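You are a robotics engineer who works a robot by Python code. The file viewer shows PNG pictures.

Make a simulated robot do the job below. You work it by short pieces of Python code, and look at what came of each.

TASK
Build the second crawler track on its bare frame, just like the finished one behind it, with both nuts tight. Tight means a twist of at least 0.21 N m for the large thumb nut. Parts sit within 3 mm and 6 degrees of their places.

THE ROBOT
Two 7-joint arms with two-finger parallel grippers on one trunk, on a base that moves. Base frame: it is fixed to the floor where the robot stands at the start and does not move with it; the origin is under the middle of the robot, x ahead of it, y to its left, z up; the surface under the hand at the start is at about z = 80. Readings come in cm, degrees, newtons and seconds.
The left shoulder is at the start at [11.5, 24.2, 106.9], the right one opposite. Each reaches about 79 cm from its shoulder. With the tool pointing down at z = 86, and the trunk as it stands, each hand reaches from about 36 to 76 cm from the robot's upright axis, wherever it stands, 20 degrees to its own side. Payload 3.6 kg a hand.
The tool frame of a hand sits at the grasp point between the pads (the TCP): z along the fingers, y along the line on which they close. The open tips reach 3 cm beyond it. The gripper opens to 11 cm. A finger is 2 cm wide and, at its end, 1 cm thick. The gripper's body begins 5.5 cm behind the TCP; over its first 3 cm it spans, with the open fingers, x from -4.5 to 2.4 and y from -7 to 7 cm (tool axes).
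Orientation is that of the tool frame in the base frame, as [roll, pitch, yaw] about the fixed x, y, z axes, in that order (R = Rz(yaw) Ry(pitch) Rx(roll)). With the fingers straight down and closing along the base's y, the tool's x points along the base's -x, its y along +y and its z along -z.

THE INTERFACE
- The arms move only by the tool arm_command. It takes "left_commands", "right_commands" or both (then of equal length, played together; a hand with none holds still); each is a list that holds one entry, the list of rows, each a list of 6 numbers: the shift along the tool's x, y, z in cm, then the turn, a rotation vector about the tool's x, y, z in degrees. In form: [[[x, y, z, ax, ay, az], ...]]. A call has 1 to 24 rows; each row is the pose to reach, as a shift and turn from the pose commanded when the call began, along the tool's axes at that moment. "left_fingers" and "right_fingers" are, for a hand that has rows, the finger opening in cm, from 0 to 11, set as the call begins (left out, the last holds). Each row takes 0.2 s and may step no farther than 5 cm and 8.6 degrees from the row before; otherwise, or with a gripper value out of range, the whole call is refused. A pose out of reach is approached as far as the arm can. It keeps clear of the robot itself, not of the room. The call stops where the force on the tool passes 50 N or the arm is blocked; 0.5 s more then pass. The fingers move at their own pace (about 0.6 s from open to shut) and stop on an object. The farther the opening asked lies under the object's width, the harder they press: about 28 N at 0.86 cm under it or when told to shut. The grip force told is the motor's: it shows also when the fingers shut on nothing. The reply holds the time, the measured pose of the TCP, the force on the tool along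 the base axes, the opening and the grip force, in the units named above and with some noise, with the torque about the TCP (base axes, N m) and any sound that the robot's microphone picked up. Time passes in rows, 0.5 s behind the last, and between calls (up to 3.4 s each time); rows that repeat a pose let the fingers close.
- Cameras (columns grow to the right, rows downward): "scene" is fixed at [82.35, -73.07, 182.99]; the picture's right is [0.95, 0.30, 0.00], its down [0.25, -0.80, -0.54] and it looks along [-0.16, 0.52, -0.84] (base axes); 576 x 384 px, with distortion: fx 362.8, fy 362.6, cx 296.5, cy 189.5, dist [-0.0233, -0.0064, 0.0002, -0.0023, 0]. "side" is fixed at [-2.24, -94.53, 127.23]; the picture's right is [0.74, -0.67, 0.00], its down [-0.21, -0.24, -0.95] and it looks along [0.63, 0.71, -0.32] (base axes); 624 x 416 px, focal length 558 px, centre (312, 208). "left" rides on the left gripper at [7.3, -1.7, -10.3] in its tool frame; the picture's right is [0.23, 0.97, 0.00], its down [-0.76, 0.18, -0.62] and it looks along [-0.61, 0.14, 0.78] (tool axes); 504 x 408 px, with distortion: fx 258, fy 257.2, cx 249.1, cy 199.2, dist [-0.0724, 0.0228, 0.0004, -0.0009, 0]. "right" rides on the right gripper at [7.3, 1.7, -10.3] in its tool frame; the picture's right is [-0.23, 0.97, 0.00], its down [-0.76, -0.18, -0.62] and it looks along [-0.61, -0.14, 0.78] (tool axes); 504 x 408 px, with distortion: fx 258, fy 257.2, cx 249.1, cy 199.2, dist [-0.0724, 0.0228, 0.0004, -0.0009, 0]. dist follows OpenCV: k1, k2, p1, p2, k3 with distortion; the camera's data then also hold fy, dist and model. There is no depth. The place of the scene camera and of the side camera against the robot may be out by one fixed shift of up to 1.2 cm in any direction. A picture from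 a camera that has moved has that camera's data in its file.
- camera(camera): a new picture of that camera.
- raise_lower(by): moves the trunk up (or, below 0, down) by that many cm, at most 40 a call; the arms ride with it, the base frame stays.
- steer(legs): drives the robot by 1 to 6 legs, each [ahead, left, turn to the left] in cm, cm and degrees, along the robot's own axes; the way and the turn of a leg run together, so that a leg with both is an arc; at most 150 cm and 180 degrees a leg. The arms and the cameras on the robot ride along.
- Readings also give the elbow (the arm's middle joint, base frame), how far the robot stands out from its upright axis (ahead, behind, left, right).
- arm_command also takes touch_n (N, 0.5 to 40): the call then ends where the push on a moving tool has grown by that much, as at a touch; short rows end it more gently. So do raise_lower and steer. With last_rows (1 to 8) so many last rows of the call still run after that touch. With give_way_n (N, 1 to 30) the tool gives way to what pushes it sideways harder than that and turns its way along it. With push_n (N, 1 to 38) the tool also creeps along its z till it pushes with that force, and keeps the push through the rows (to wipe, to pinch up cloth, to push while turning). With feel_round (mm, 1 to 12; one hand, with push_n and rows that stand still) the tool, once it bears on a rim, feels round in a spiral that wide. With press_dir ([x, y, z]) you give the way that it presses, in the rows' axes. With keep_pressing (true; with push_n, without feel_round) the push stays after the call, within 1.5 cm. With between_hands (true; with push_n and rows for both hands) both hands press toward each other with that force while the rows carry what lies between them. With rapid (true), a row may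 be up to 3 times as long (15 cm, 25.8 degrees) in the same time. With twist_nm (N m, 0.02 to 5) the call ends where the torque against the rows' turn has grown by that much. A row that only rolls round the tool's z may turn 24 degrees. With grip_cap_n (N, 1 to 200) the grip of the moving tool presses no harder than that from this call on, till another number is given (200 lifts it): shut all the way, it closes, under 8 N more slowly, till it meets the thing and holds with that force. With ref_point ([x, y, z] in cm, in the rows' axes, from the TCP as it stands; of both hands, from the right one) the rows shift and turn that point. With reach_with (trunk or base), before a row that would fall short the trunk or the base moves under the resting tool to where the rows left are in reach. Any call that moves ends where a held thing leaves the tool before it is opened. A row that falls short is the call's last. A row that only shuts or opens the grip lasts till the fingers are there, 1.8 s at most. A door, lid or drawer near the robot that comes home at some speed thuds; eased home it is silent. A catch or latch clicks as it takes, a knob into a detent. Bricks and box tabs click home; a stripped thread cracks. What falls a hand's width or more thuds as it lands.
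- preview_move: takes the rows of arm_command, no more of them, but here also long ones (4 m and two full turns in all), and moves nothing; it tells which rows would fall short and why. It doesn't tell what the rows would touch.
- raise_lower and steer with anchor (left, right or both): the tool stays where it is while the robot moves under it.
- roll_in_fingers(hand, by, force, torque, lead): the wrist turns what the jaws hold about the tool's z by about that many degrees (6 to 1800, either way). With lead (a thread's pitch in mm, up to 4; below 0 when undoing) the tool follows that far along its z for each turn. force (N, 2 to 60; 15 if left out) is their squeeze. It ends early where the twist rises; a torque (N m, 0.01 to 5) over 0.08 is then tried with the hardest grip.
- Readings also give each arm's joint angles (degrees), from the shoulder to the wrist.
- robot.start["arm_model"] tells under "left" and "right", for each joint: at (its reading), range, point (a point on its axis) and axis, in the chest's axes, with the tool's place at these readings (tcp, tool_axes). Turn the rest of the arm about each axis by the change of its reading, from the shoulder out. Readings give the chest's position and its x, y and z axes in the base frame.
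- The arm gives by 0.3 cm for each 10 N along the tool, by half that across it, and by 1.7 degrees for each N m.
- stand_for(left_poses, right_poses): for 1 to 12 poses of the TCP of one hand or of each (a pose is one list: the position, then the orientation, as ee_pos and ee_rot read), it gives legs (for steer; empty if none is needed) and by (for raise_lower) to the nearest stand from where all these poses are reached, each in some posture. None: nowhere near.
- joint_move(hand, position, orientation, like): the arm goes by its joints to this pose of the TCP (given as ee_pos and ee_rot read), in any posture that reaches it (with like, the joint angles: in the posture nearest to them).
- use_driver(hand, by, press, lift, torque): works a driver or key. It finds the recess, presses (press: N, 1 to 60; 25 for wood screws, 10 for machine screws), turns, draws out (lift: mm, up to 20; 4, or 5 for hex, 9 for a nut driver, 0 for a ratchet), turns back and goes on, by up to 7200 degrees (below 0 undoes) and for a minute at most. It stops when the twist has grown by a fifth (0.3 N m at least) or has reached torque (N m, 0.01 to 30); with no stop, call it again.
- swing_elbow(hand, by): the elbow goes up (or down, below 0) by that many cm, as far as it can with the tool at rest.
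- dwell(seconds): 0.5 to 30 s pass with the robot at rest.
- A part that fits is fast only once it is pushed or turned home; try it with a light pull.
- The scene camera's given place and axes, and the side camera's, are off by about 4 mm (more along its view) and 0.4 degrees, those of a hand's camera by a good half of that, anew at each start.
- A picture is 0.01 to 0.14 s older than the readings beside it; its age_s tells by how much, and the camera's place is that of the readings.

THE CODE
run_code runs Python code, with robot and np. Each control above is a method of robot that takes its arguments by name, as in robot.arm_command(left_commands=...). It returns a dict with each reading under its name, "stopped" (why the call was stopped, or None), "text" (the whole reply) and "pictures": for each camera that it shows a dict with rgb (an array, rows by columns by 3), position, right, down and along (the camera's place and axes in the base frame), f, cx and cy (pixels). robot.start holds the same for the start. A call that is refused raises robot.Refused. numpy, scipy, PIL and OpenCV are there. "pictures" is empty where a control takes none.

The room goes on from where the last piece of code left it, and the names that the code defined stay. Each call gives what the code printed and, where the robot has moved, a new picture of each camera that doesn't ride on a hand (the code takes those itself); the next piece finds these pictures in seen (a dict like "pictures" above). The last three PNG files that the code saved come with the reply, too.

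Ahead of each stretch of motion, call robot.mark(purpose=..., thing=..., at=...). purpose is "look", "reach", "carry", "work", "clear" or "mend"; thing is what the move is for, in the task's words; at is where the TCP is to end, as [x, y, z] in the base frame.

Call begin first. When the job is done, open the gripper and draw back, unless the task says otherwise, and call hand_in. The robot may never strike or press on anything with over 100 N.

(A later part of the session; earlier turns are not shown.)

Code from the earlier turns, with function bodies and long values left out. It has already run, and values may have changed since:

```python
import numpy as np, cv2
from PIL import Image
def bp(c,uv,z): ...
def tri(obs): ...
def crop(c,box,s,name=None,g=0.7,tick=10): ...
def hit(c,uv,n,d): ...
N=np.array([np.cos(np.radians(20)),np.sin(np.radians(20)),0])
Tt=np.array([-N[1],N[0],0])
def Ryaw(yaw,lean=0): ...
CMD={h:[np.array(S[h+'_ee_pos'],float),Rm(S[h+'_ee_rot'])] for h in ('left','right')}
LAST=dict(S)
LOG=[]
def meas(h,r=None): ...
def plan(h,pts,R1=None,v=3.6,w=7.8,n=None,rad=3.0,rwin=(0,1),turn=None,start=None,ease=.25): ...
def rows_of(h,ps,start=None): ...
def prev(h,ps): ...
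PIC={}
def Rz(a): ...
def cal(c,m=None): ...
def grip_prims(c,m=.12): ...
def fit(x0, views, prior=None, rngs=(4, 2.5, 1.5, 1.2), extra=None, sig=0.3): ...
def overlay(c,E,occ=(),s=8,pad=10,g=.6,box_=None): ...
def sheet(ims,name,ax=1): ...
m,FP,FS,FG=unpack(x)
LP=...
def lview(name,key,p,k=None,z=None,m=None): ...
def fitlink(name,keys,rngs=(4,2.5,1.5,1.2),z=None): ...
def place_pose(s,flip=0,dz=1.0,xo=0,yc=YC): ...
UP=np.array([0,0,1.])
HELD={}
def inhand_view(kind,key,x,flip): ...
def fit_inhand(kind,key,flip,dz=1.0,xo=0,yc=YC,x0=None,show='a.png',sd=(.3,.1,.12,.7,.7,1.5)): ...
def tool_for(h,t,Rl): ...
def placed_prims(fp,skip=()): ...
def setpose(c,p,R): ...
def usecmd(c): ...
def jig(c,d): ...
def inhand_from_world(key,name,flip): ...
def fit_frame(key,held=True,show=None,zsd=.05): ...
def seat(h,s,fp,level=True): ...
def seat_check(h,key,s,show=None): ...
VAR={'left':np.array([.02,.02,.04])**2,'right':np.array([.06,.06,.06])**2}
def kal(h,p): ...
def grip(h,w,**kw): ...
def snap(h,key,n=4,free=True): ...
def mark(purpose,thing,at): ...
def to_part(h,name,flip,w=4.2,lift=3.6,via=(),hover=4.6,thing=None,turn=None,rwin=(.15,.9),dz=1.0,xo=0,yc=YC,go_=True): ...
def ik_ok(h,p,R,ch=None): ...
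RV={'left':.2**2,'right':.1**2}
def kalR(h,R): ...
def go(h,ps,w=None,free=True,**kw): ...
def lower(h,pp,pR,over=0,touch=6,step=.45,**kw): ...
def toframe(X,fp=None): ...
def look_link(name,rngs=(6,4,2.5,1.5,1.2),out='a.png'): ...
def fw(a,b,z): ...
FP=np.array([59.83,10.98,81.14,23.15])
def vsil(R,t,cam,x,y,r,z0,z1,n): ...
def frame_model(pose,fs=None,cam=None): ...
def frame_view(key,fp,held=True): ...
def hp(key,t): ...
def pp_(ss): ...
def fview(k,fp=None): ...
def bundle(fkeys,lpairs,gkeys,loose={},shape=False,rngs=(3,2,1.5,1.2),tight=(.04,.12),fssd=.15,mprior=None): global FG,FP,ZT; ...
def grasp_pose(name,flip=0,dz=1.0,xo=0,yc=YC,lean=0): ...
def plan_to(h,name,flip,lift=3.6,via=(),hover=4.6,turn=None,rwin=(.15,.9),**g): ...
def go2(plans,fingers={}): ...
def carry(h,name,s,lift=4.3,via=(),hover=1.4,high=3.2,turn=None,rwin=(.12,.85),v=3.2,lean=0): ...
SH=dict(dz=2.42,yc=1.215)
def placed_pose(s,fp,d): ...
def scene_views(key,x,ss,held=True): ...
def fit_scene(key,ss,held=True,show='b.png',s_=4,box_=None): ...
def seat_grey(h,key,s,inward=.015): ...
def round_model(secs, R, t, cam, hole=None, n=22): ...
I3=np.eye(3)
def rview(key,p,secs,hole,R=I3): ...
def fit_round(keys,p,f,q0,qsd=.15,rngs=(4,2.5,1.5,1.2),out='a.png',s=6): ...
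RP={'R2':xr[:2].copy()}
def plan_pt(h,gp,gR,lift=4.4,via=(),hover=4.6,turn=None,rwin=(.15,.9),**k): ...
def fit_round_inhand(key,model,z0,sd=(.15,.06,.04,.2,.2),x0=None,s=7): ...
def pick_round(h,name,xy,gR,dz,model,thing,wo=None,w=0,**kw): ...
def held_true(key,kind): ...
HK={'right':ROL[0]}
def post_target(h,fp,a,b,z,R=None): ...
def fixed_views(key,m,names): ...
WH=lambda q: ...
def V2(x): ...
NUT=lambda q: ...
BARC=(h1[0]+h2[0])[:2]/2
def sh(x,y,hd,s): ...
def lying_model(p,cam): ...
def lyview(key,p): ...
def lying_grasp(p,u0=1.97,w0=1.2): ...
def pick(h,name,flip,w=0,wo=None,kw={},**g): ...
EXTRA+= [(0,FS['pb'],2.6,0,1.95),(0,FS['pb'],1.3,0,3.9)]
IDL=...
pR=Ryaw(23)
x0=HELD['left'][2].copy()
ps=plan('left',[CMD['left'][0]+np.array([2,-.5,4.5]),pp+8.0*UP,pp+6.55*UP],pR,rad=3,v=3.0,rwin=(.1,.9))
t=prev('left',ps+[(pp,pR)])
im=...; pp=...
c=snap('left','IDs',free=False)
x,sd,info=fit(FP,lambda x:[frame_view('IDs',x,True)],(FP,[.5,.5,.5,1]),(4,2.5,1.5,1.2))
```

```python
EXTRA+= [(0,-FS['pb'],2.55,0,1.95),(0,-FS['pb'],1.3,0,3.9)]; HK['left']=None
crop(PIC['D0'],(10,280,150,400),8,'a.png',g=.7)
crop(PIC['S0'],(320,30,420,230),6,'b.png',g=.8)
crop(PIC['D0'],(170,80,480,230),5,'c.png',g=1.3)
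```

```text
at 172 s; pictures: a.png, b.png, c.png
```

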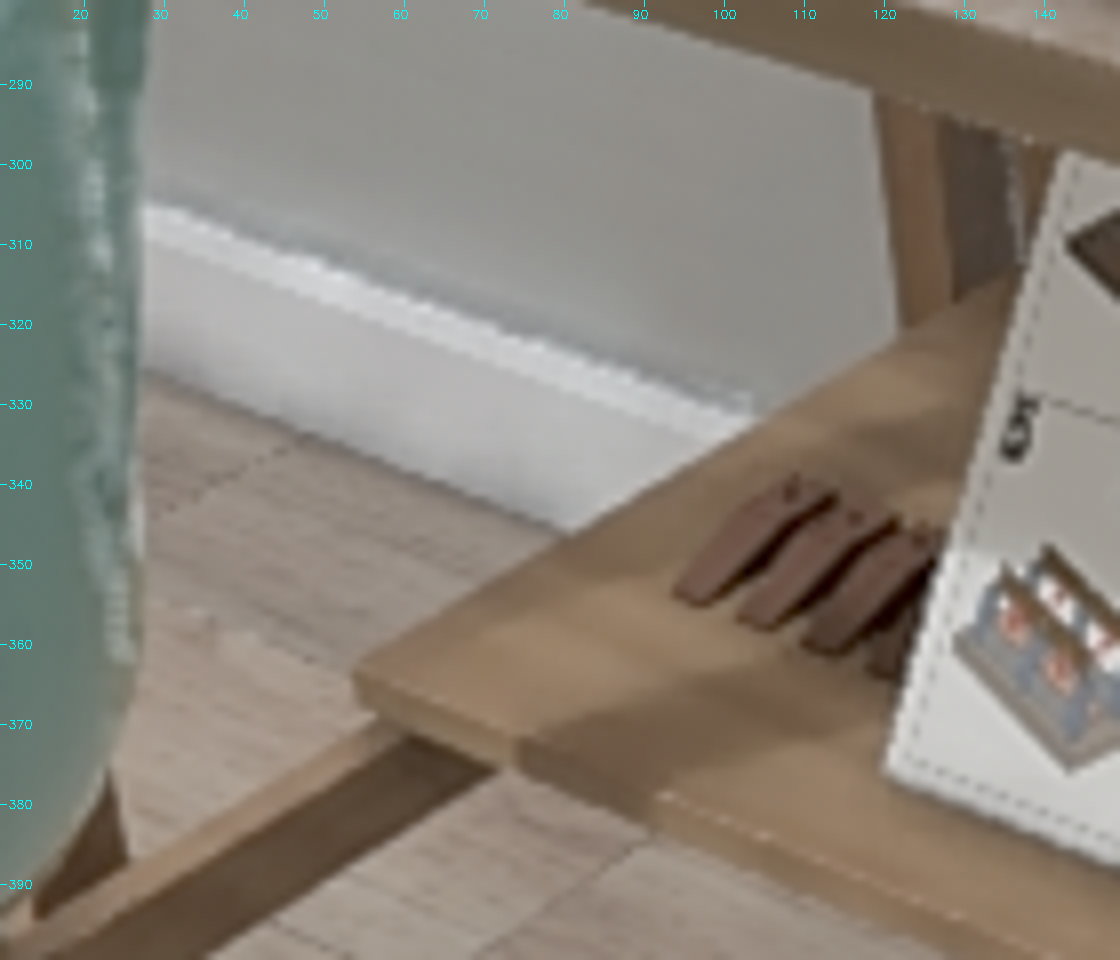

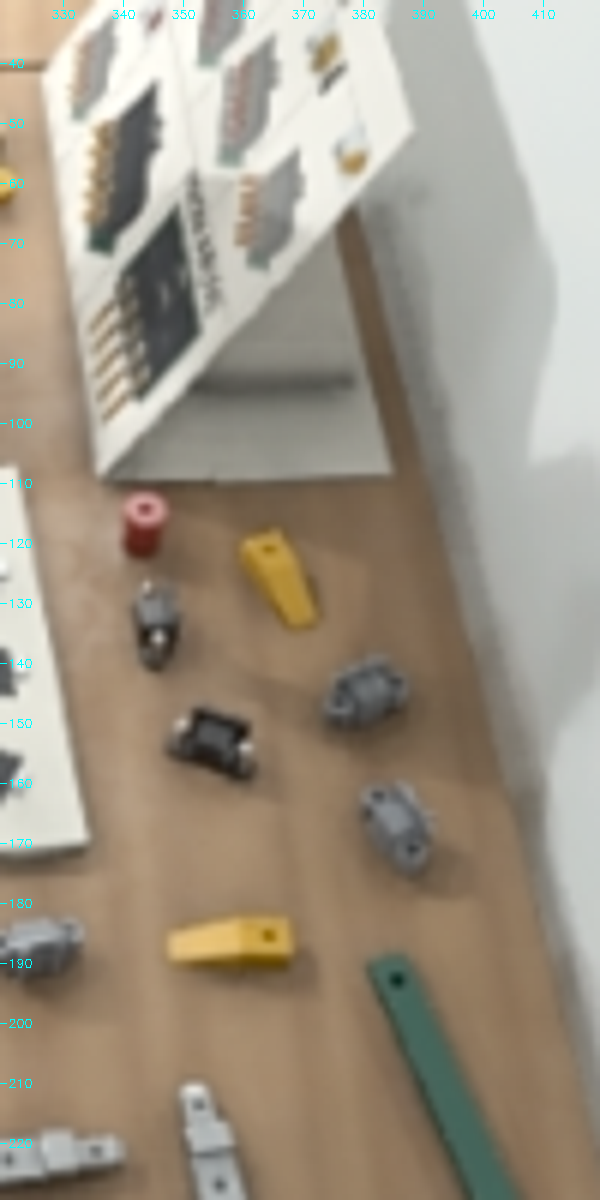

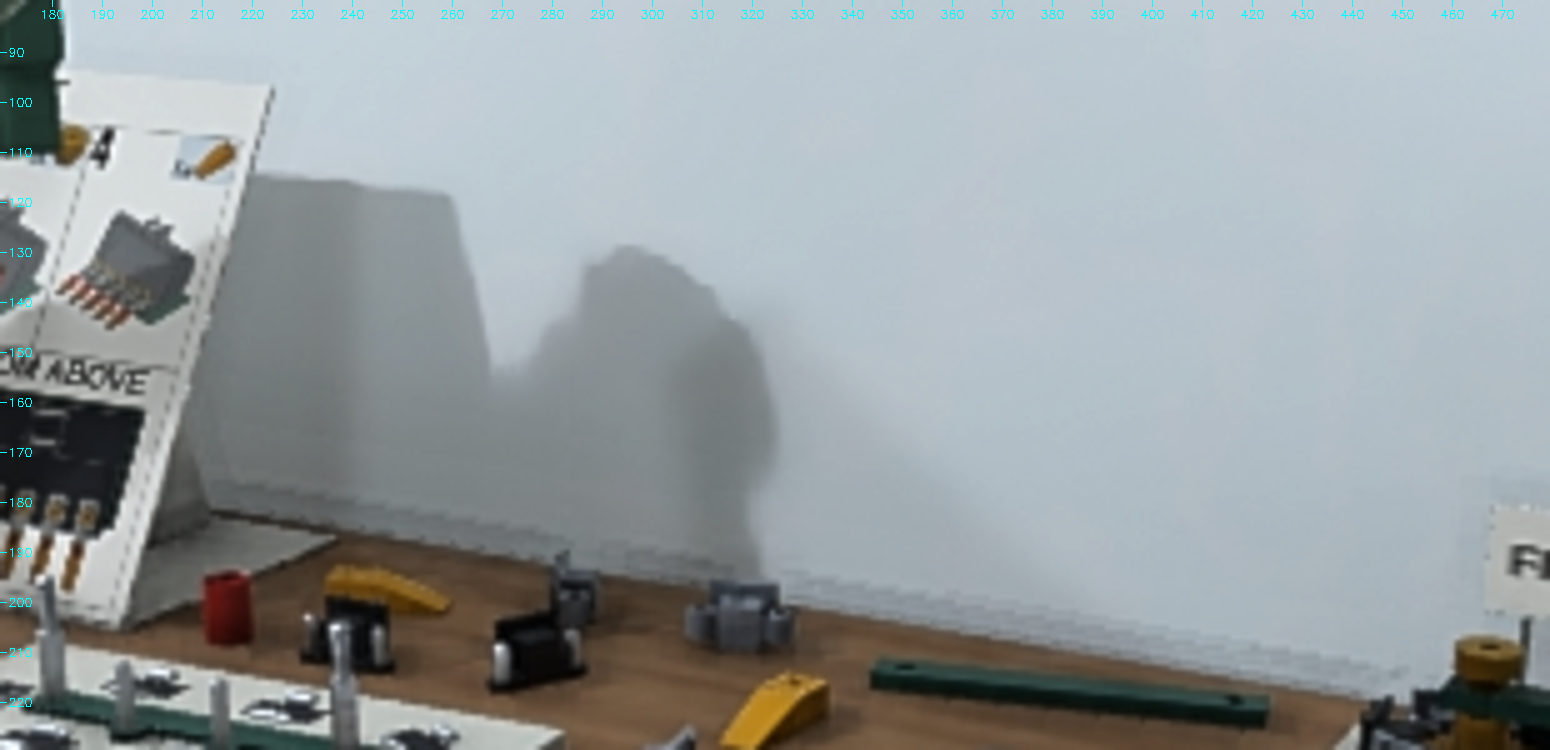

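```python
cS_,cD_=cal(PIC['S0']),cal(PIC['D0'])
e=bp(cD_,[(28,325.5),(81,346)],0); print('skirting foot',e,e@N,e@Tt)
for z in (8,10): print('skirting top back',z,bp(cD_,[(28,304.5),(104,331)],z)@N)
e=bp(cD_,[(213,182),(260,189.5),(350,203.5),(440,219)],79.9); print('far edge side',e@N,e@Tt)
e=bp(cS_,[(379,64),(391,108),(404,160),(419,215)],79.9); print('far edge scene',e@N,e@Tt)
b0=tri([(cS_,(336.5,109.5)),(cD_,(194,205.5))])[0]; b1=tri([(cS_,(388.5,51)),(cD_,(224.3,96.7))])[0]; print('board',b0@N,b0@Tt,b0[2],b1@N,b1@Tt,b1[2])
e=bp(cS_,[(384.7,108.3)],80.3); print('base corner',e@N,e@Tt)
for k,p in (('R1',RP['R1']),('G6',LP['G6']),('G7',LP['G7']),('bar',BARC),('B6',LP['B6']),('B7',LP['B7'])): print(k,np.dot(p[:2],N[:2]),np.dot(p[:2],Tt[:2]))
# shelf
for t_ in (40,44,47):
    X=hit(cD_,(54,364),Tt,t_); print('shelf',t_,X@N,X[2])
for n_ in (88,91):
    X=hit(cD_,(122,322),N,n_); print('leg at shelf',n_,X@Tt,X[2])
```

```text
skirting foot [[ 47.041 146.359  -0.   ]
 [ 58.35  115.093   0.   ]] [94.261 94.195] [121.443  88.195]
skirting top back 8 [97.52  97.906]
skirting top back 10 [95.297 95.676]
far edge side [92.934 93.236 94.025 93.638] [ 14.485  -2.097 -30.023 -54.373]
far edge scene [93.732 94.021 93.935 94.322] [ 31.575   5.054 -20.522 -42.65 ]
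board 72.54656830873793 4.787806191911766 80.0858331539325 87.36569183921802 4.532771496447926 106.42887135765535
base corner [91.363] [4.58]
R1 74.48323827941452 -0.8248288012828202
G6 86.24638448520695 -15.02397144066737
G7 86.08770786173771 -24.62386216587957
bar 86.2833558492665 -42.30951941390089
B6 74.1162998681537 -8.490819012614212
B7 76.51741280319906 -18.244538220192332
shelf 40 49.75628988209416 33.99929265240583
shelf 44 52.3758394748245 31.111589530672276
shelf 47 54.34050166937225 28.945812189372134
leg at shelf 88 55.229543704264714 23.501018122153127
leg at shelf 91 58.749440381887226 20.972113398989833
at 172 s; pictures: none, as the robot has not moved
```

```python
B0=np.array([.31,-.1,0])
def virt(st,p,R):
    Rb=Rz(st[2]); return Rb.T@(np.array(p)-np.array([st[0],st[1],0]))+B0,Rb.T@R
def yawof(R): return np.degrees(np.arctan2(R[1,0],R[0,0]))
def test_seq(h,st,poses):
    # poses: (name,p,yaw unwrapped)
    ps=[];names=[]; last=yawof(CMD[h][1])+st[2]; 
    for nm,p,y in poses:
        k=max(1,int(np.ceil(abs(y-last)/80)))
        p0=lp if ps else p
        for i in range(1,k+1):
            q=np.array(p0)+(np.array(p)-np.array(p0))*i/k+(0 if i==k else 5)*UP
            ps.append(virt(st,q,Ryaw(last+(y-last)*i/k))); names.append(nm if i==k else '..')
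        last=y; lp=p
    t=robot.preview_move(**{h+'_commands':[rows_of(h,ps)]})['text']; print(st,list(enumerate(names,1)) if not t.startswith('every') else '',t[:260])
def G(n,f,**g): p,R=grasp_pose(n,f,**g); return p
def Pl(s,f,**g): p,R=place_pose(s,f,**g); return p
seqA=[('B7',G('B7',1,**SH),173.3),('S3',Pl('S3',1,**SH),83.3),('B6',G('B6',1),112.2),('S2',Pl('S2',1),113.3),('G7',G('G7',1),130.5),('T12',Pl('T12',1),113.3),('G6h',G('G6',1,**SH)+4*UP,223.9),('G6',G('G6',1,**SH),223.9),('T23',Pl('T23',1,**SH),113.3),('G5',G('G5',1,**SH),30),('T34',Pl('T34',1,**SH),23.3),('bar',np.r_[BARC,83.2],122.5),('barp',fw(0,0,91),113.3)]
for nb,t_,hd in ((10,-20,52),(10,-24,58),(10,-27,62),(10,-30,66),(9,-27,62)):
    x_,y_=(N*nb+Tt*t_)[:2]; st=(round(x_,1),round(y_,1),hd); r_=sh(x_,y_,hd,-1)
    print([round(np.linalg.norm(r_-p[:2]),1) for _,p,_ in seqA]); test_seq('right',st,seqA)
```

```text
[np.float64(48.1), np.float64(35.4), np.float64(49.6), np.float64(39.4), np.float64(55.1), np.float64(41.7), np.float64(57.3), np.float64(57.3), np.float64(38.2), np.float64(33.0), np.float64(30.8), np.float64(54.5), np.float64(37.0)]
(np.float64(16.2), np.float64(-15.4), 52) [(1, 'B7'), (2, '..'), (3, 'S3'), (4, 'B6'), (5, 'S2'), (6, 'G7'), (7, 'T12'), (8, '..'), (9, 'G6h'), (10, 'G6'), (11, '..'), (12, 'T23'), (13, '..'), (14, 'G5'), (15, 'T34'), (16, '..'), (17, 'bar'), (18, 'barp')] right hand would fall short: row 9, 10, 11 (row 9: joint 7 at its end (1 is at the shoulder); short by 2.2 cm and 11.0 degrees; another posture of the arm reaches the last pose; with reach_with the robot looks for a place from which the rows are in reach)
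[np.float64(47.4), np.float64(34.8), np.float64(49.3), np.float64(39.2), np.float64(54.0), np.float64(41.6), np.float64(56.6), np.float64(56.6), np.float64(37.8), np.float64(31.7), np.float64(30.2), np.float64(53.0), np.float64(37.0)]
(np.float64(17.6), np.float64(-19.1), 58) [(1, 'B7'), (2, '..'), (3, 'S3'), (4, 'B6'), (5, 'S2'), (6, 'G7'), (7, 'T12'), (8, '..'), (9, 'G6h'), (10, 'G6'), (11, '..'), (12, 'T23'), (13, '..'), (14, 'G5'), (15, 'T34'), (16, '..'), (17, 'bar'), (18, 'barp')] right hand would fall short: row 9, 10 (row 9: joint 7 at its end (1 is at the shoulder); short by 1.6 cm and 8.0 degrees; another posture of the arm reaches the last pose; with reach_with the robot looks for a place from which the rows are in reach)
[np.float64(47.2), np.float64(34.8), np.float64(49.4), np.float64(39.4), np.float64(53.6), np.float64(42.0), np.float64(56.5), np.float64(56.5), np.float64(37.9), np.float64(31.1), np.float64(30.1), np.float64(52.0), np.float64(37.4)]
(np.float64(18.6), np.float64(-22.0), 62) [(1, 'B7'), (2, '..'), (3, 'S3'), (4, 'B6'), (5, 'S2'), (6, 'G7'), (7, 'T12'), (8, '..'), (9, 'G6h'), (10, 'G6'), (11, '..'), (12, 'T23'), (13, '..'), (14, 'G5'), (15, 'T34'), (16, '..'), (17, 'bar'), (18, 'barp')] right hand would fall short: row 9, 10 (row 9: joint 7 at its end (1 is at the shoulder); short by 1.3 cm and 6.0 degrees; another posture of the arm reaches the last pose; with reach_with the robot looks for a place from which the rows are in reach)
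[np.float64(47.2), np.float64(34.8), np.float64(49.7), np.float64(39.8), np.float64(53.2), np.float64(42.4), np.float64(56.4), np.float64(56.4), np.float64(38.1), np.float64(30.7), np.float64(30.1), np.float64(51.3), np.float64(37.9)]
(np.float64(19.7), np.float64(-24.8), 66) [(1, 'B7'), (2, '..'), (3, 'S3'), (4, 'B6'), (5, 'S2'), (6, 'G7'), (7, 'T12'), (8, '..'), (9, 'G6h'), (10, 'G6'), (11, '..'), (12, 'T23'), (13, '..'), (14, 'G5'), (15, 'T34'), (16, '..'), (17, 'bar'), (18, 'barp')] right hand would fall short: row 9, 10 (row 9: joint 7 at its end (1 is at the shoulder); short by 1.1 cm and 5.0 degrees; another posture of the arm reaches the last pose; with reach_with the robot looks for a place from which the rows are in reach)
[np.float64(48.1), np.float64(35.6), np.float64(50.3), np.float64(40.2), np.float64(54.5), np.float64(42.7), np.float64(57.4), np.float64(57.4), np.float64(38.7), np.float64(32.1), np.float64(31.0), np.float64(53.0), np.float64(38.1)]
(np.float64(17.7), np.float64(-22.3), 62) [(1, 'B7'), (2, '..'), (3, 'S3'), (4, 'B6'), (5, 'S2'), (6, 'G7'), (7, 'T12'), (8, '..'), (9, 'G6h'), (10, 'G6'), (11, '..'), (12, 'T23'), (13, '..'), (14, 'G5'), (15, 'T34'), (16, '..'), (17, 'bar'), (18, 'barp')] right hand would fall short: row 9, 10 (row 9: joint 7 at its end (1 is at the shoulder); short by 1.6 cm and 8.0 degrees; another posture of the arm reaches the last pose; with reach_with the robot looks for a place from which the rows are in reach)
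at 172 s; pictures: scene, side
```

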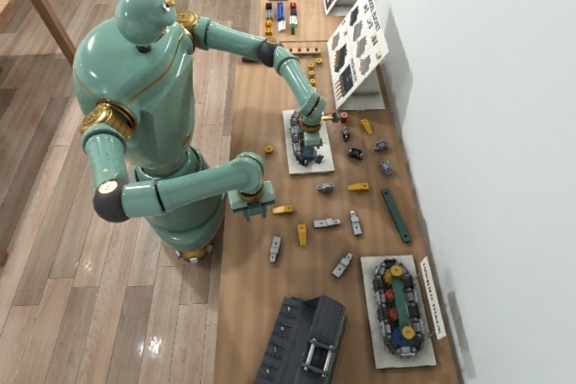

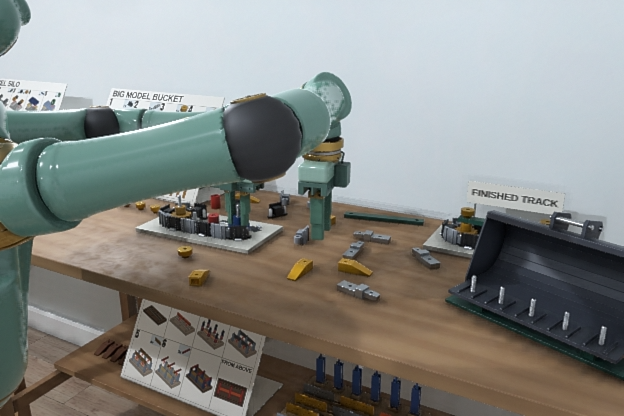

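```python
seqB=[('B7',G('B7',0,**SH),-6.7),('S3',Pl('S3',0,**SH),-96.7),('B6',G('B6',0),-67.8),('S2',Pl('S2',0),-66.7),('G7',G('G7',0),-49.5),('T12',Pl('T12',0),-66.7),('G6h',G('G6',1,**SH)+4*UP,-136.1),('G6',G('G6',1,**SH),-136.1),('T34',Pl('T34',1,**SH),23.3),('G5',G('G5',1,**SH),30),('T23',Pl('T23',1,**SH),113.3),('barh',np.r_[BARC,88],122.5),('bar',np.r_[BARC,83.2],122.5),('barp',fw(0,0,91),113.3)]
for nb,t_,hd in ((10,-14,52),(10,-10,55),(10,-8,55),(10,-12,60),(10,-9,62),(10,-6,62),(9,-10,65)):
    x_,y_=(N*nb+Tt*t_)[:2]; st=(round(float(x_),1),round(float(y_),1),hd); r_=sh(x_,y_,hd,-1)
    print([round(float(np.linalg.norm(r_-p[:2])),1) for _,p,_ in seqB]); test_seq('right',st,seqB)
```

```text
[46.2, 33.4, 46.8, 36.3, 54.3, 38.1, 55.5, 55.5, 29.0, 33.2, 35.6, 55.7, 55.7, 33.3]
(14.2, -9.7, 52) [(1, '..'), (2, '..'), (3, 'B7'), (4, '..'), (5, 'S3'), (6, 'B6'), (7, 'S2'), (8, 'G7'), (9, 'T12'), (10, 'G6h'), (11, 'G6'), (12, '..'), (13, 'T34'), (14, 'G5'), (15, '..'), (16, 'T23'), (17, 'barh'), (18, 'bar'), (19, 'barp')] right hand would fall short: row 3, 4, 5, 6, 7, 8, 9, 10, 11, 12, 13 (row 3: joint 7 at its end (1 is at the shoulder); short by 2.1 cm and 125.0 degrees; another posture of the arm reaches the last pose; with reach_with the robot looks for a place from which 
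[44.5, 31.8, 44.1, 33.5, 53.4, 34.9, 53.6, 53.6, 27.7, 33.5, 33.4, 56.5, 56.5, 30.1]
(12.8, -6.0, 55) [(1, '..'), (2, '..'), (3, 'B7'), (4, '..'), (5, 'S3'), (6, 'B6'), (7, 'S2'), (8, 'G7'), (9, 'T12'), (10, 'G6h'), (11, 'G6'), (12, '..'), (13, 'T34'), (14, 'G5'), (15, '..'), (16, 'T23'), (17, 'barh'), (18, 'bar'), (19, 'barp')] right hand would fall short: row 3, 4, 5, 6, 7, 8, 9, 10, 11, 12, 13 (row 3: joint 3, 7 at its end (1 is at the shoulder); short by 2.2 cm and 128.0 degrees; another posture of the arm reaches the last pose; with reach_with the robot looks for a place from whi
[44.3, 31.6, 43.4, 32.9, 53.5, 34.0, 53.3, 53.3, 27.7, 34.1, 33.0, 57.2, 57.2, 29.2]
(12.1, -4.1, 55) [(1, '..'), (2, '..'), (3, 'B7'), (4, '..'), (5, 'S3'), (6, 'B6'), (7, 'S2'), (8, 'G7'), (9, 'T12'), (10, 'G6h'), (11, 'G6'), (12, '..'), (13, 'T34'), (14, 'G5'), (15, '..'), (16, 'T23'), (17, 'barh'), (18, 'bar'), (19, 'barp')] right hand would fall short: row 3, 4, 5, 6, 7, 8, 9, 10, 11, 12, 13 (row 3: joint 3, 7 at its end (1 is at the shoulder); short by 2.2 cm and 132.0 degrees; another posture of the arm reaches the last pose; with reach_with the robot looks for a place from whi
[43.4, 30.7, 43.0, 32.5, 52.3, 33.9, 52.5, 52.5, 26.6, 32.5, 32.3, 55.5, 55.5, 29.1]
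(13.5, -7.9, 60) [(1, '..'), (2, '..'), (3, 'B7'), (4, '..'), (5, 'S3'), (6, 'B6'), (7, 'S2'), (8, 'G7'), (9, 'T12'), (10, 'G6h'), (11, 'G6'), (12, '..'), (13, 'T34'), (14, 'G5'), (15, '..'), (16, 'T23'), (17, 'barh'), (18, 'bar'), (19, 'barp')] right hand would fall short: row 3, 4, 5, 6, 7, 8, 9, 10, 11, 12, 13 (row 3: joint 3, 7 at its end (1 is at the shoulder); short by 2.1 cm and 128.0 degrees; another posture of the arm reaches the last pose; with reach_with the robot looks for a place from whi
[42.6, 30.2, 41.5, 31.0, 52.2, 32.0, 51.6, 51.6, 26.4, 33.4, 31.3, 56.6, 56.6, 27.2]
(12.5, -5.0, 62) [(1, '..'), (2, '..'), (3, 'B7'), (4, '..'), (5, 'S3'), (6, 'B6'), (7, 'S2'), (8, 'G7'), (9, 'T12'), (10, 'G6h'), (11, 'G6'), (12, '..'), (13, 'T34'), (14, 'G5'), (15, '..'), (16, 'T23'), (17, 'barh'), (18, 'bar'), (19, 'barp')] right hand would fall short: row 3, 4, 5, 6, 7, 8, 9, 10, 11, 12, 13 (row 3: joint 3, 7 at its end (1 is at the shoulder); short by 2.3 cm and 137.0 degrees; another posture of the arm reaches the last pose; with reach_with the robot looks for a place from whi
[42.6, 30.4, 40.8, 30.4, 52.6, 31.0, 51.3, 51.3, 27.0, 34.7, 31.1, 57.9, 57.9, 26.3]
(11.4, -2.2, 62) [(1, '..'), (2, '..'), (3, 'B7'), (4, '..'), (5, 'S3'), (6, 'B6'), (7, 'S2'), (8, 'G7'), (9, 'T12'), (10, 'G6h'), (11, 'G6'), (12, '..'), (13, 'T34'), (14, 'G5'), (15, '..'), (16, 'T23'), (17, 'barh'), (18, 'bar'), (19, 'barp')] right hand would fall short: row 3, 4, 5, 6, 7, 8, 9, 10, 11, 12, 13 (row 3: joint 7 at its end (1 is at the shoulder); short by 2.3 cm and 134.0 degrees; another posture of the arm reaches the last pose; with reach_with the robot looks for a place from which 
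[43.1, 30.7, 41.9, 31.3, 52.7, 32.3, 52.0, 52.0, 27.0, 34.0, 31.7, 57.2, 57.2, 27.5]
(11.9, -6.3, 65) [(1, '..'), (2, '..'), (3, 'B7'), (4, '..'), (5, 'S3'), (6, 'B6'), (7, 'S2'), (8, 'G7'), (9, 'T12'), (10, 'G6h'), (11, 'G6'), (12, '..'), (13, 'T34'), (14, 'G5'), (15, '..'), (16, 'T23'), (17, 'barh'), (18, 'bar'), (19, 'barp')] right hand would fall short: row 3, 4, 5, 6, 7, 8, 9, 10, 11, 12, 13 (row 3: joint 7 at its end (1 is at the shoulder); short by 2.4 cm and 141.0 degrees; another posture of the arm reaches the last pose; with reach_with the robot looks for a place from which
at 172 s; pictures: scene, side
```

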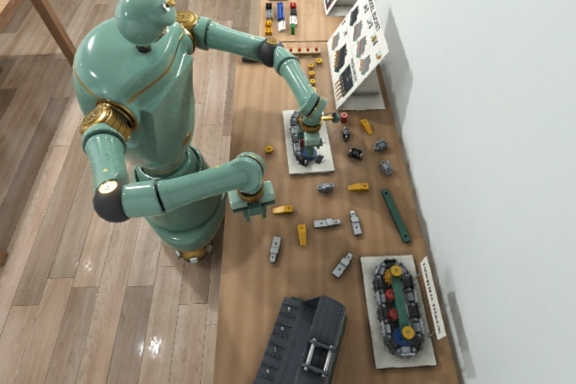

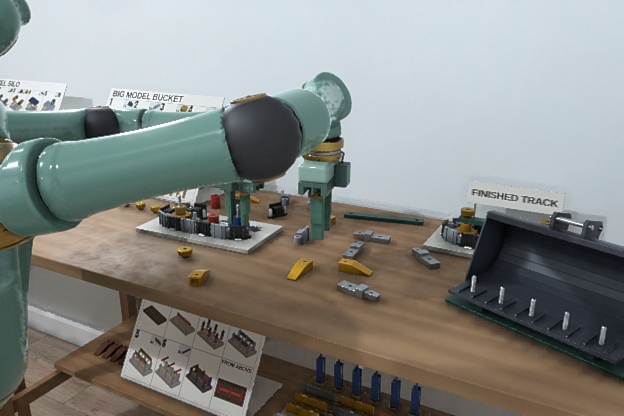

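```python
def test_seq(h,st,poses):
    rows=[];names=[]; p0,R0_=CMD[h]; y0=yawof(R0_)
    for nm,p,y in poses:
        q,_=virt(st,p,I3); rows.append([*map(float,R0_.T@(q-p0)),0.,0.,float(-(y-st[2]-y0))]); names.append(nm)
    t=robot.preview_move(**{h+'_commands':[rows]})['text']; print(st,t[:200] if t.startswith('every') else t[:t.find(';',t.find('short by'))])
print(list(enumerate([s_[0] for s_ in seqB],1)))
for nb,t_,hd in ((10,-17,55),(10,-14,52),(10,-14,58),(10,-10,55),(10,-8,55),(10,-12,60),(10,-9,62),(9,-10,65)):
    x_,y_=(N*nb+Tt*t_)[:2]; st=(round(float(x_),1),round(float(y_),1),hd)
    test_seq('right',st,seqB)
```

```text
[(1, 'B7'), (2, 'S3'), (3, 'B6'), (4, 'S2'), (5, 'G7'), (6, 'T12'), (7, 'G6h'), (8, 'G6'), (9, 'T34'), (10, 'G5'), (11, 'T23'), (12, 'barh'), (13, 'bar'), (14, 'barp')]
(15.2, -12.6, 55) every row is in reach
(14.2, -9.7, 52) every row is in reach
(14.2, -9.7, 58) every row is in reach
(12.8, -6.0, 55) every row is in reach
(12.1, -4.1, 55) every row is in reach
(13.5, -7.9, 60) every row is in reach
(12.5, -5.0, 62) every row is in reach
(11.9, -6.3, 65) every row is in reach
at 172 s; pictures: scene, side
```

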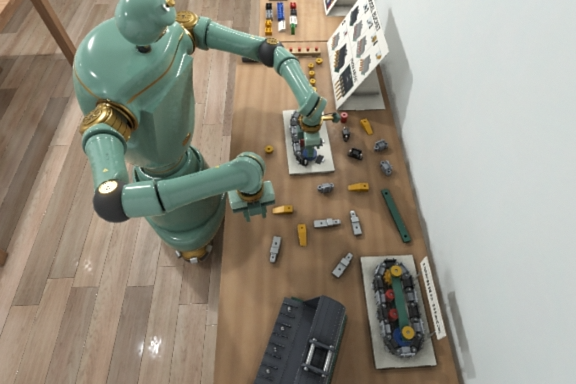

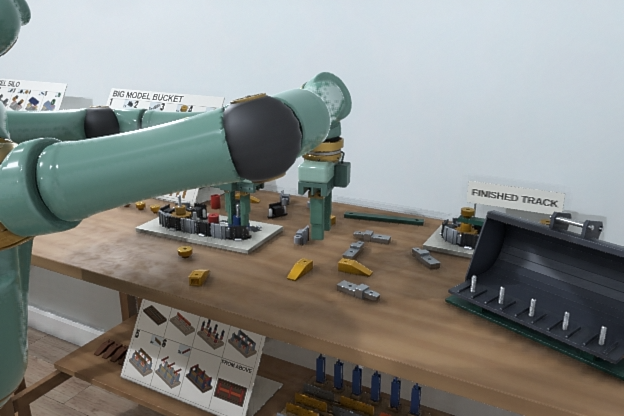

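```python
mark('clear','blue idler',[42,30,100])
grip('left',3.2)
ps=plan('left',[CMD['left'][0]+8*UP,(42,30,100)],Ryaw(75),rwin=(.2,1),v=4.2,rad=2.5); t=prev('left',ps); print(len(ps),t)
go('left',ps)
def drive(x,y,hd):
    global LAST
    bx,by,bh=LAST['robot x, y, heading']; th=np.radians(hd-bh)
    d=Rz(-bh-(hd-bh)/2)[:2,:2]@np.array([x-bx,y-by])*((th/2)/np.sin(th/2) if abs(th)>1e-6 else 1)
    r=robot.steer(legs=[[float(d[0]),float(d[1]),float(hd-bh)]]); LAST=r; LOG.append(r); print(r['text'])
    for h in CMD: CMD[h]=list(meas(h)); VAR[h]=np.full(3,.06**2); RV[h]=.1**2
    return r
mark('reach','far black track link',[72,18,95])
old={h:[CMD[h][0].copy(),CMD[h][1].copy()] for h in CMD}; b0=LAST['robot x, y, heading']
r=drive(13.7,-9.9,53)
b1=r['robot x, y, heading']
for h in CMD:
    p=Rz(b1[2]-b0[2])@(old[h][0]-np.r_[b0[:2],0])+np.r_[b1[:2],0]; print(h,p-CMD[h][0])
```

```text
left pos [62.98  3.52 86.01] rot [-179.7, 0.1, 23.0] err [-0.02 -0.14 -0.08] F [-0.5, -0.9, 2.5] T [-0.02, 0.01, 0.01] w 3.18 g 0.0 q [100.3, 5.5, -83.3, 57.5, 119.5, -113.1, -68.3]
t 172.5 stopped None ["left joints allow a turn about the tool's z of: [110.0, -270.0]"]
14 every row is in reach
left pos [ 42.    29.99 100.18] rot [179.9, -0.1, 74.9] err [ 0.   -0.01  0.18] F [-0.4, 0.2, 0.6] T [-0.02, 0.0, -0.01] w 3.18 g 0.1 q [132.7, 68.4, -96.1, 124.3, 152.7, -124.6, -4.5]
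t 175.7 stopped None ["left joints allow a turn about the tool's z of: [180.0, -190.0]"]
time: 178.5
left_ee_pos: [14.7, 42.1, 99.93]
left_ee_rot: [-179.9, -0.1, 127.9]
left_force: [-0.5, -0.3, 0.2]
left_torque: [0.0, -0.03, -0.03]
left_gripper_width: 3.18
left_grip_force: 0.1
left_joint angles: [132.6, 68.3, -96.1, 124.2, 152.6, -124.6, -4.6]
left_elbow: [-13.48, 41.19, 113.08]
right_ee_pos: [71.54, 17.89, 95.18]
right_ee_rot: [179.8, 0.0, 175.7]
right_force: [0.1, -0.3, 0.0]
right_torque: [0.02, 0.0, -0.01]
right_gripper_width: 3.38
right_grip_force: 0.1
right_joint angles: [127.1, 49.5, -107.9, 91.3, -110.3, 107.1, -117.4]
right_elbow: [69.73, -10.98, 114.28]
trunk travel left (down, up): [-18.7, 57.6]
robot x, y, heading: [13.34, -10.08, 53.0]
stands out: [62.9, 30.8, 58.8, 53.4]
chest position: [19.18, -1.75, 107.36]
chest axes: [[0.579, 0.77, -0.268], [-0.7993, 0.6009, -0.0002], [0.1608, 0.2143, 0.9634]]
left [-0.322 -0.773  0.103]
right [-0.236 -0.71  -0.161]
at 178 s; pictures: scene, side
```

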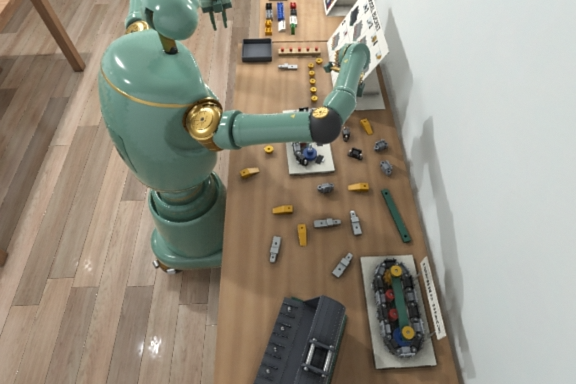

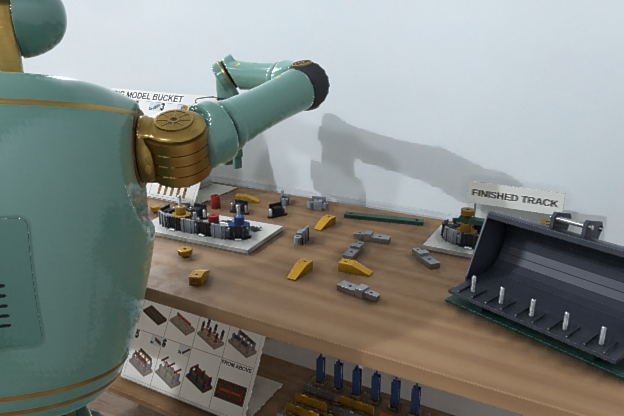

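```python
c=snap('right','F0')
for n in ('B6','B7','G6'):
    old=list(LP[n])
    try: fitlink(n,['F0'],(8,5,3,2,1.5)); print(np.array(LP[n])-old)
    except Exception as e: print(n,e)
    LP[n]=old
fp=fit_frame('F0',held=False)
E=np.vstack([frame_view('F0',FP,False)[1]]+[lview(n,'F0',LP[n])[1] for n in ('B6','B7','G6')])
Image.fromarray(overlay(cal(c),E,grip_prims(c),s=3,box_=(0,0,504,270))).save('a.png')
```

```text
F0 cam-cmd [ 0.039 -0.044 -0.053] read-cmd [-0.039  0.044  0.053] tilt [-0.199  0.063  0.035]
B6 [ 72.653  17.357 -67.516] [0.006 0.005 0.188] [(105, 0.15)]
[ 0.102 -0.014  0.3  ]
B7 [ 77.94    8.149 -36.989] [0.187 0.249 8.905] [(32, 0.11)]
[ -0.203  -0.877 -30.338]
G6 [86.306 15.442 41.961] [0.011 0.011 0.429] [(80, 0.09)]
[ 0.122  0.062 -1.905]
frame [60.037 10.939 81.076 23.291] d [ 0.178 -0.036 -0.026  0.041] [0.005 0.011 0.02  0.042] [(93, 0.09)]
at 178 s; pictures: a.png
```

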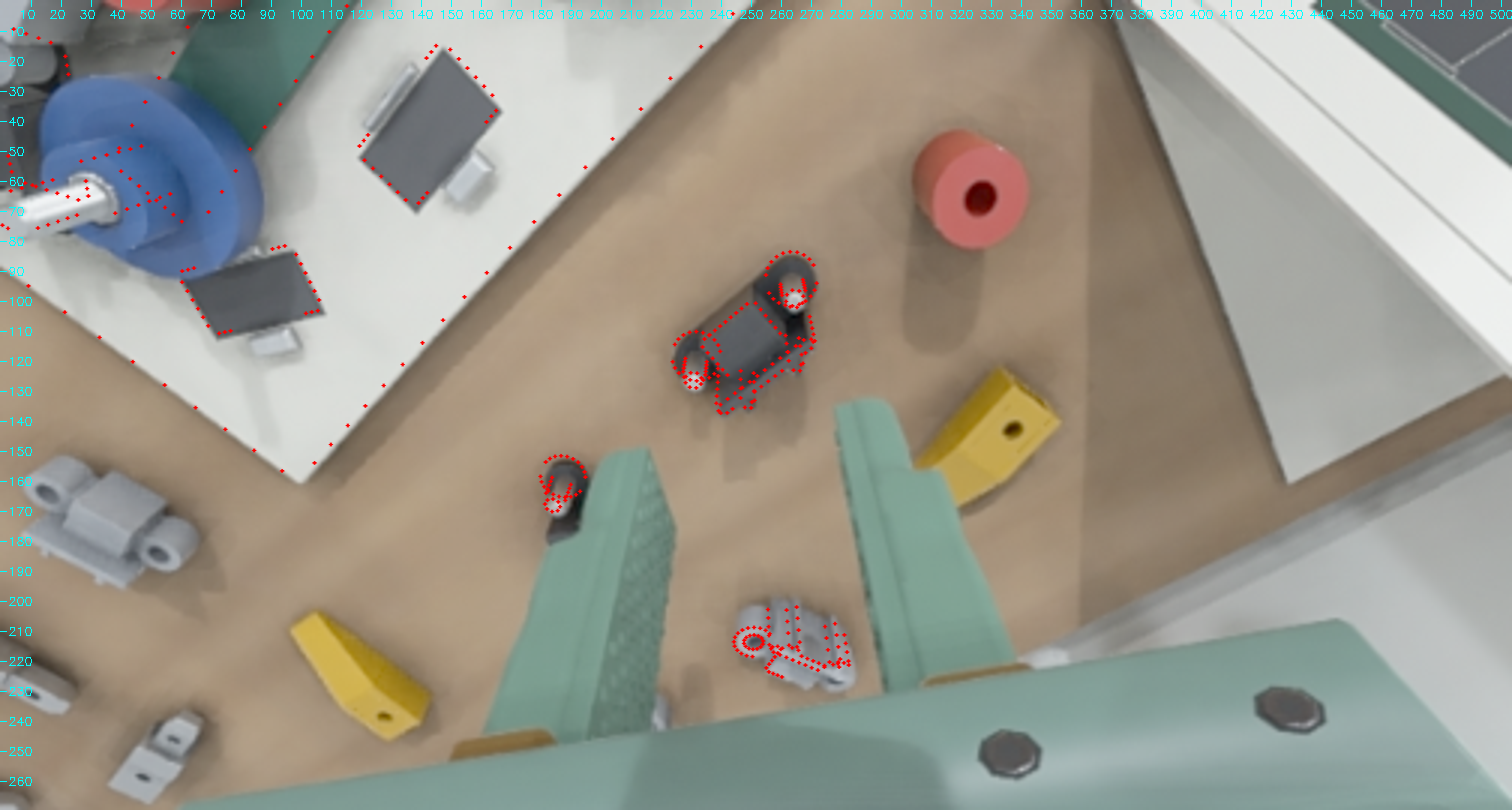

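```python
FP=np.array([59.98,10.95,81.1,23.28]); LP['B6']=[72.65,17.36,-67.5]; LP['G6']=[86.3,15.44,42.5]; LP['B7'][0]+=.1; LP['G7'][0]+=.1
ps,ok,g=plan_to('right','B7',1,lift=0,hover=3.4,rwin=(0,.9),**SH)
if ok:
    mark('reach','black track link',g); go('right',ps,2.2); snap('right','B7a'); look_link('B7')
```

```text
right 5 every row is in reach
right pos [78.27 10.07 88.71] rot [-179.8, -0.1, 173.2] err [-0.11 -0.16 -0.08] F [-0.6, -0.2, 0.5] T [-0.01, -0.03, 0.02] w 2.17 g 0.1 q [122.4, 62.3, -111.5, 91.5, -113.4, 100.7, -124.1]
t 179.8 stopped None ["right joints allow a turn about the tool's z of: [320.0, -50.0]"]
B7a cam-cmd [ 0.043  0.019 -0.066] read-cmd [-0.089 -0.113 -0.03 ] tilt [-0.085  0.051 -0.095]
B7 [78.328  9.158 -6.919] [0.005 0.004 0.13 ] [(113, 0.25)]
at 180 s; pictures: scene, side, a.png
```

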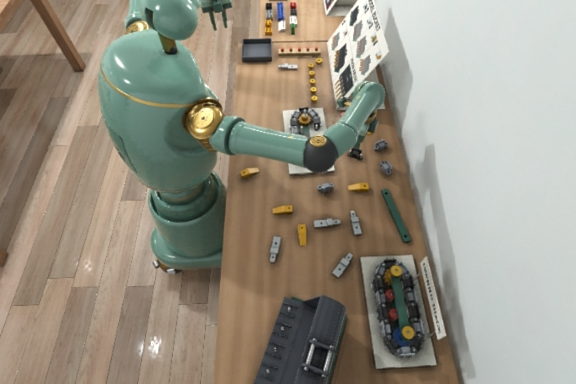

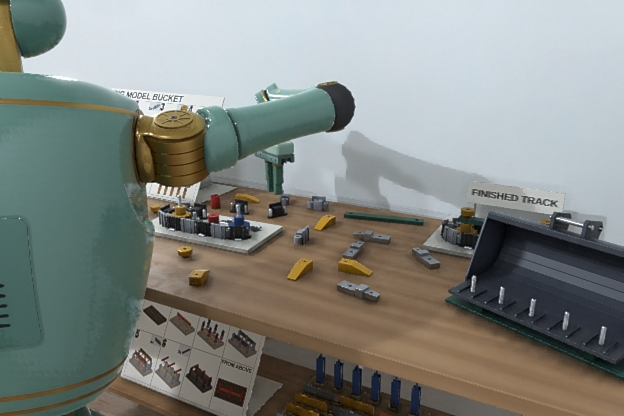

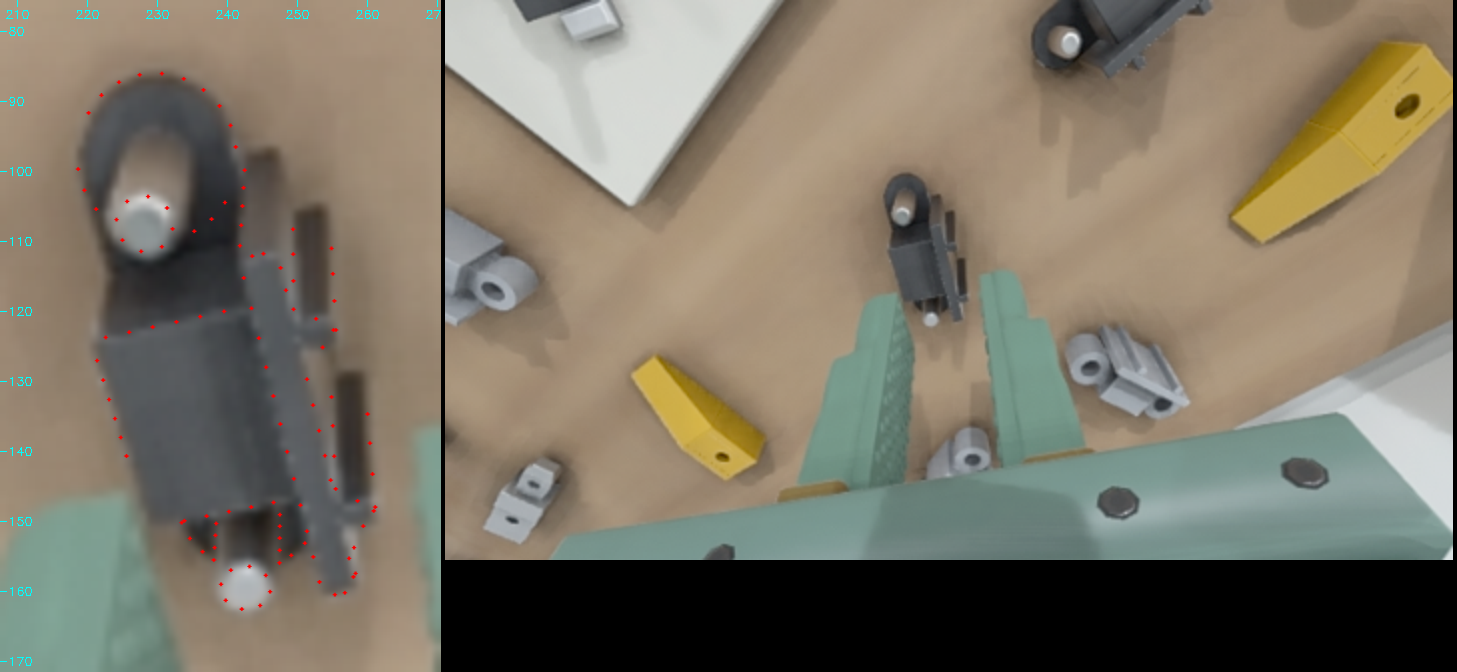

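```python
xh,im=pick('right','B7',1,wo=1.8,**SH)
Image.fromarray(im).save('a.png')
if abs(LAST['right_gripper_width']-.61)<.06:
    c=carry('right','B7','S3',lift=3.8,hover=2.3,high=3.3,rwin=(.12,.8))
    if c and not LAST['stopped']:
        fp=fit_frame('B7h',show='b.png'); pp,pR=seat('right','S3',fp)
        sheet([im,crop(PIC['B7g'],(205,85,280,200),6,g=.5),crop(PIC['B7h'],(205,85,280,200),6,g=.5)],'a.png')
```

```text
right pos [78.29 10.41 85.45] rot [179.7, 0.1, 173.3] err [-0.18  0.06  0.05] F [0.2, 0.2, 0.4] T [-0.01, -0.01, -0.01] w 0.61 g 28.0 q [117.6, 62.1, -111.0, 91.2, -113.3, 95.1, -121.4]
t 182.0 stopped None ["right joints allow a turn about the tool's z of: [300.0, -50.0]"]
B7g cam-cmd [ 0.024 -0.033 -0.076] read-cmd [-0.186  0.067  0.073] tilt [ 0.112 -0.036  0.08 ]
[ 0.008 -1.215  5.374  0.     0.     0.   ]
in hand [ 0.007 -1.246  5.373  0.192  0.009 -1.026] [0.012 0.01  0.026 0.134 0.132 0.229] [(57, 0.22)]
23 every row is in reach
right pos [67.76  3.09 88.95] rot [-179.6, -0.1, 82.4] err [-0.06  0.07  0.18] F [-0.1, 0.2, 0.5] T [-0.03, 0.01, 0.02] w 0.61 g 28.1 q [120.4, 78.8, -103.9, 124.1, -121.4, 107.7, -19.0]
t 186.9 stopped None ["right joints allow a turn about the tool's z of: [190.0, -150.0]"]
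B7h cam-cmd [ 0.224 -0.079 -0.001] read-cmd [-0.09   0.071  0.142] tilt [0.106 0.239 0.096]
frame [59.997 10.974 81.105 23.291] d [0.017 0.024 0.005 0.011] [0.006 0.004 0.014 0.043] [(82, 0.21)]
correction [-0.005  0.024 -2.333] turn -0.0335454998907494
at 187 s; pictures: scene, side, b.png, a.png
```

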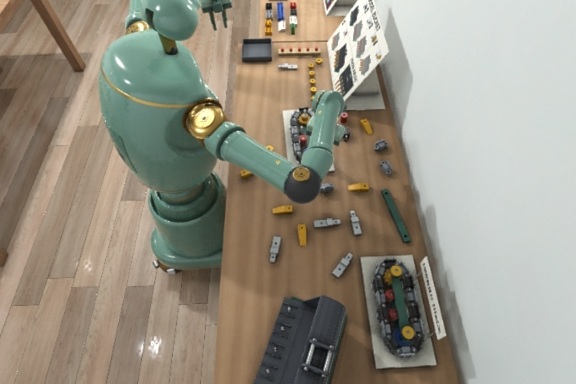

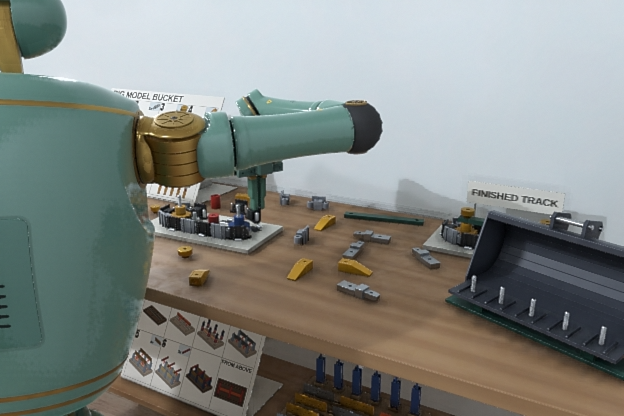

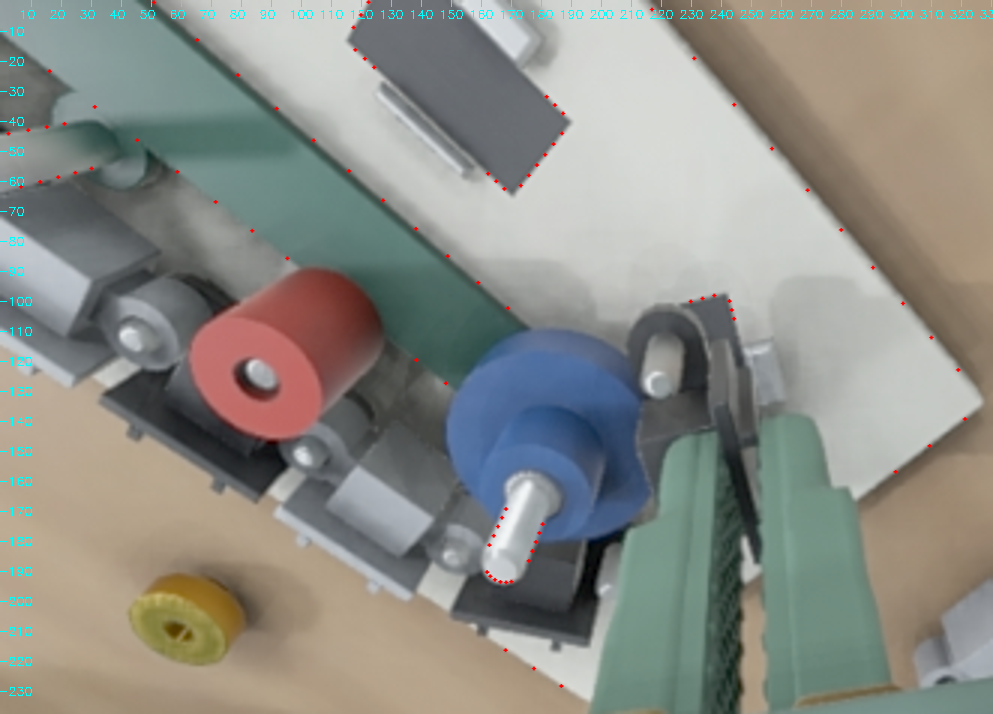

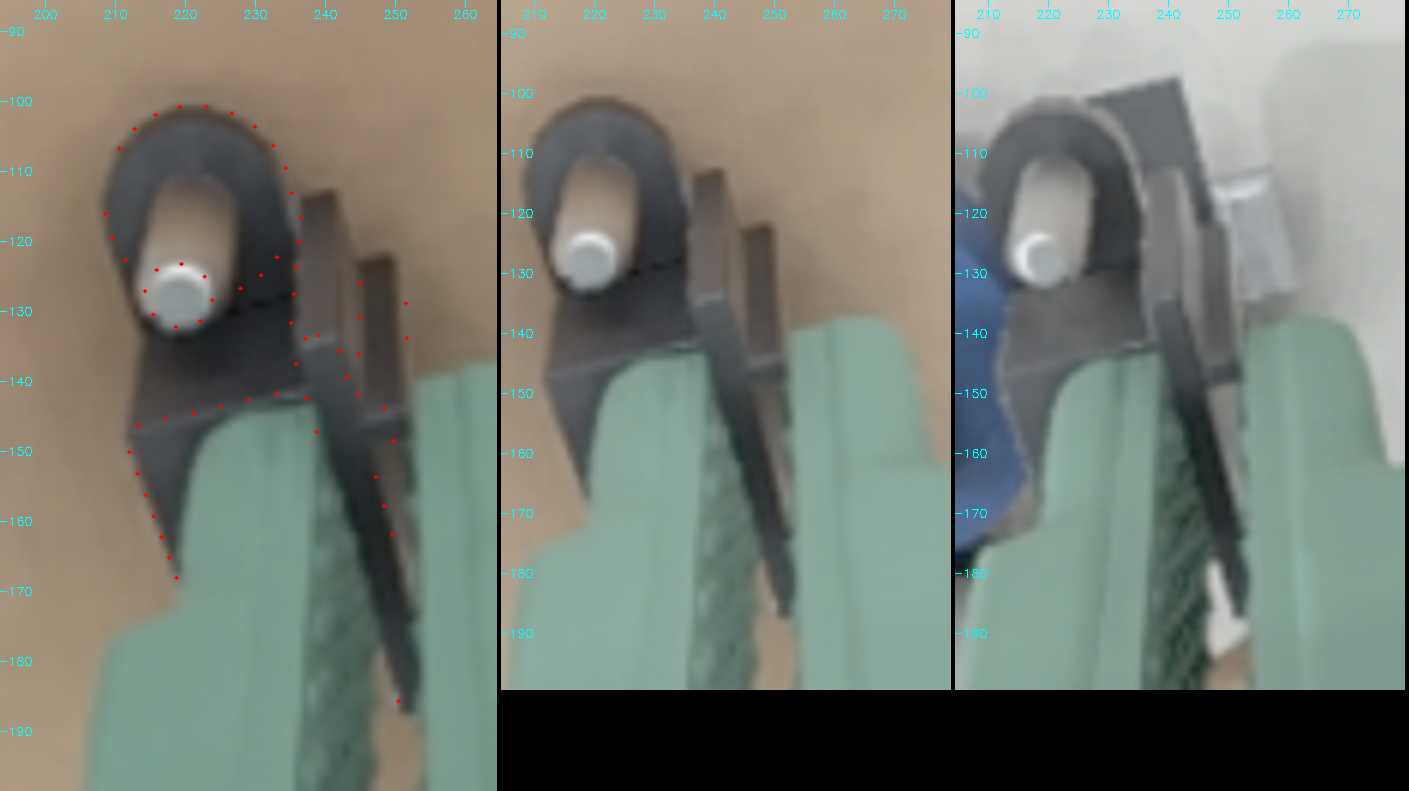

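```python
r=lower('right',pp,pR,over=-.06)
c=snap('right','B7s',free=False); x=seat_check('right','B7s','S3'); crop(c,(130,60,310,240),5,'a.png',g=.7)
```

```text
right pos [67.71  3.   86.66] rot [179.9, 0.0, 82.4] err [-0.14 -0.04  0.12] F [0.6, 2.0, 2.2] T [0.05, -0.06, -0.02] w 0.61 g 28.2 q [117.2, 78.6, -104.8, 124.2, -122.6, 103.6, -16.5]
t 188.5 stopped None ["right joints allow a turn about the tool's z of: [190.0, -160.0]"]
height over seat 0.1844601536104875
B7s cam-cmd [ 0.11  -0.046 -0.001] read-cmd [-0.135 -0.043  0.124] tilt [ 0.085 -0.111  0.11 ]
frame d [-0.02  -0.052 -0.063  0.046] [(63, 0.11)] link in slot (along,out,up) [-0.076  0.023  0.128] yaw -0.035273147417399286
at 189 s; pictures: scene, side, a.png
```

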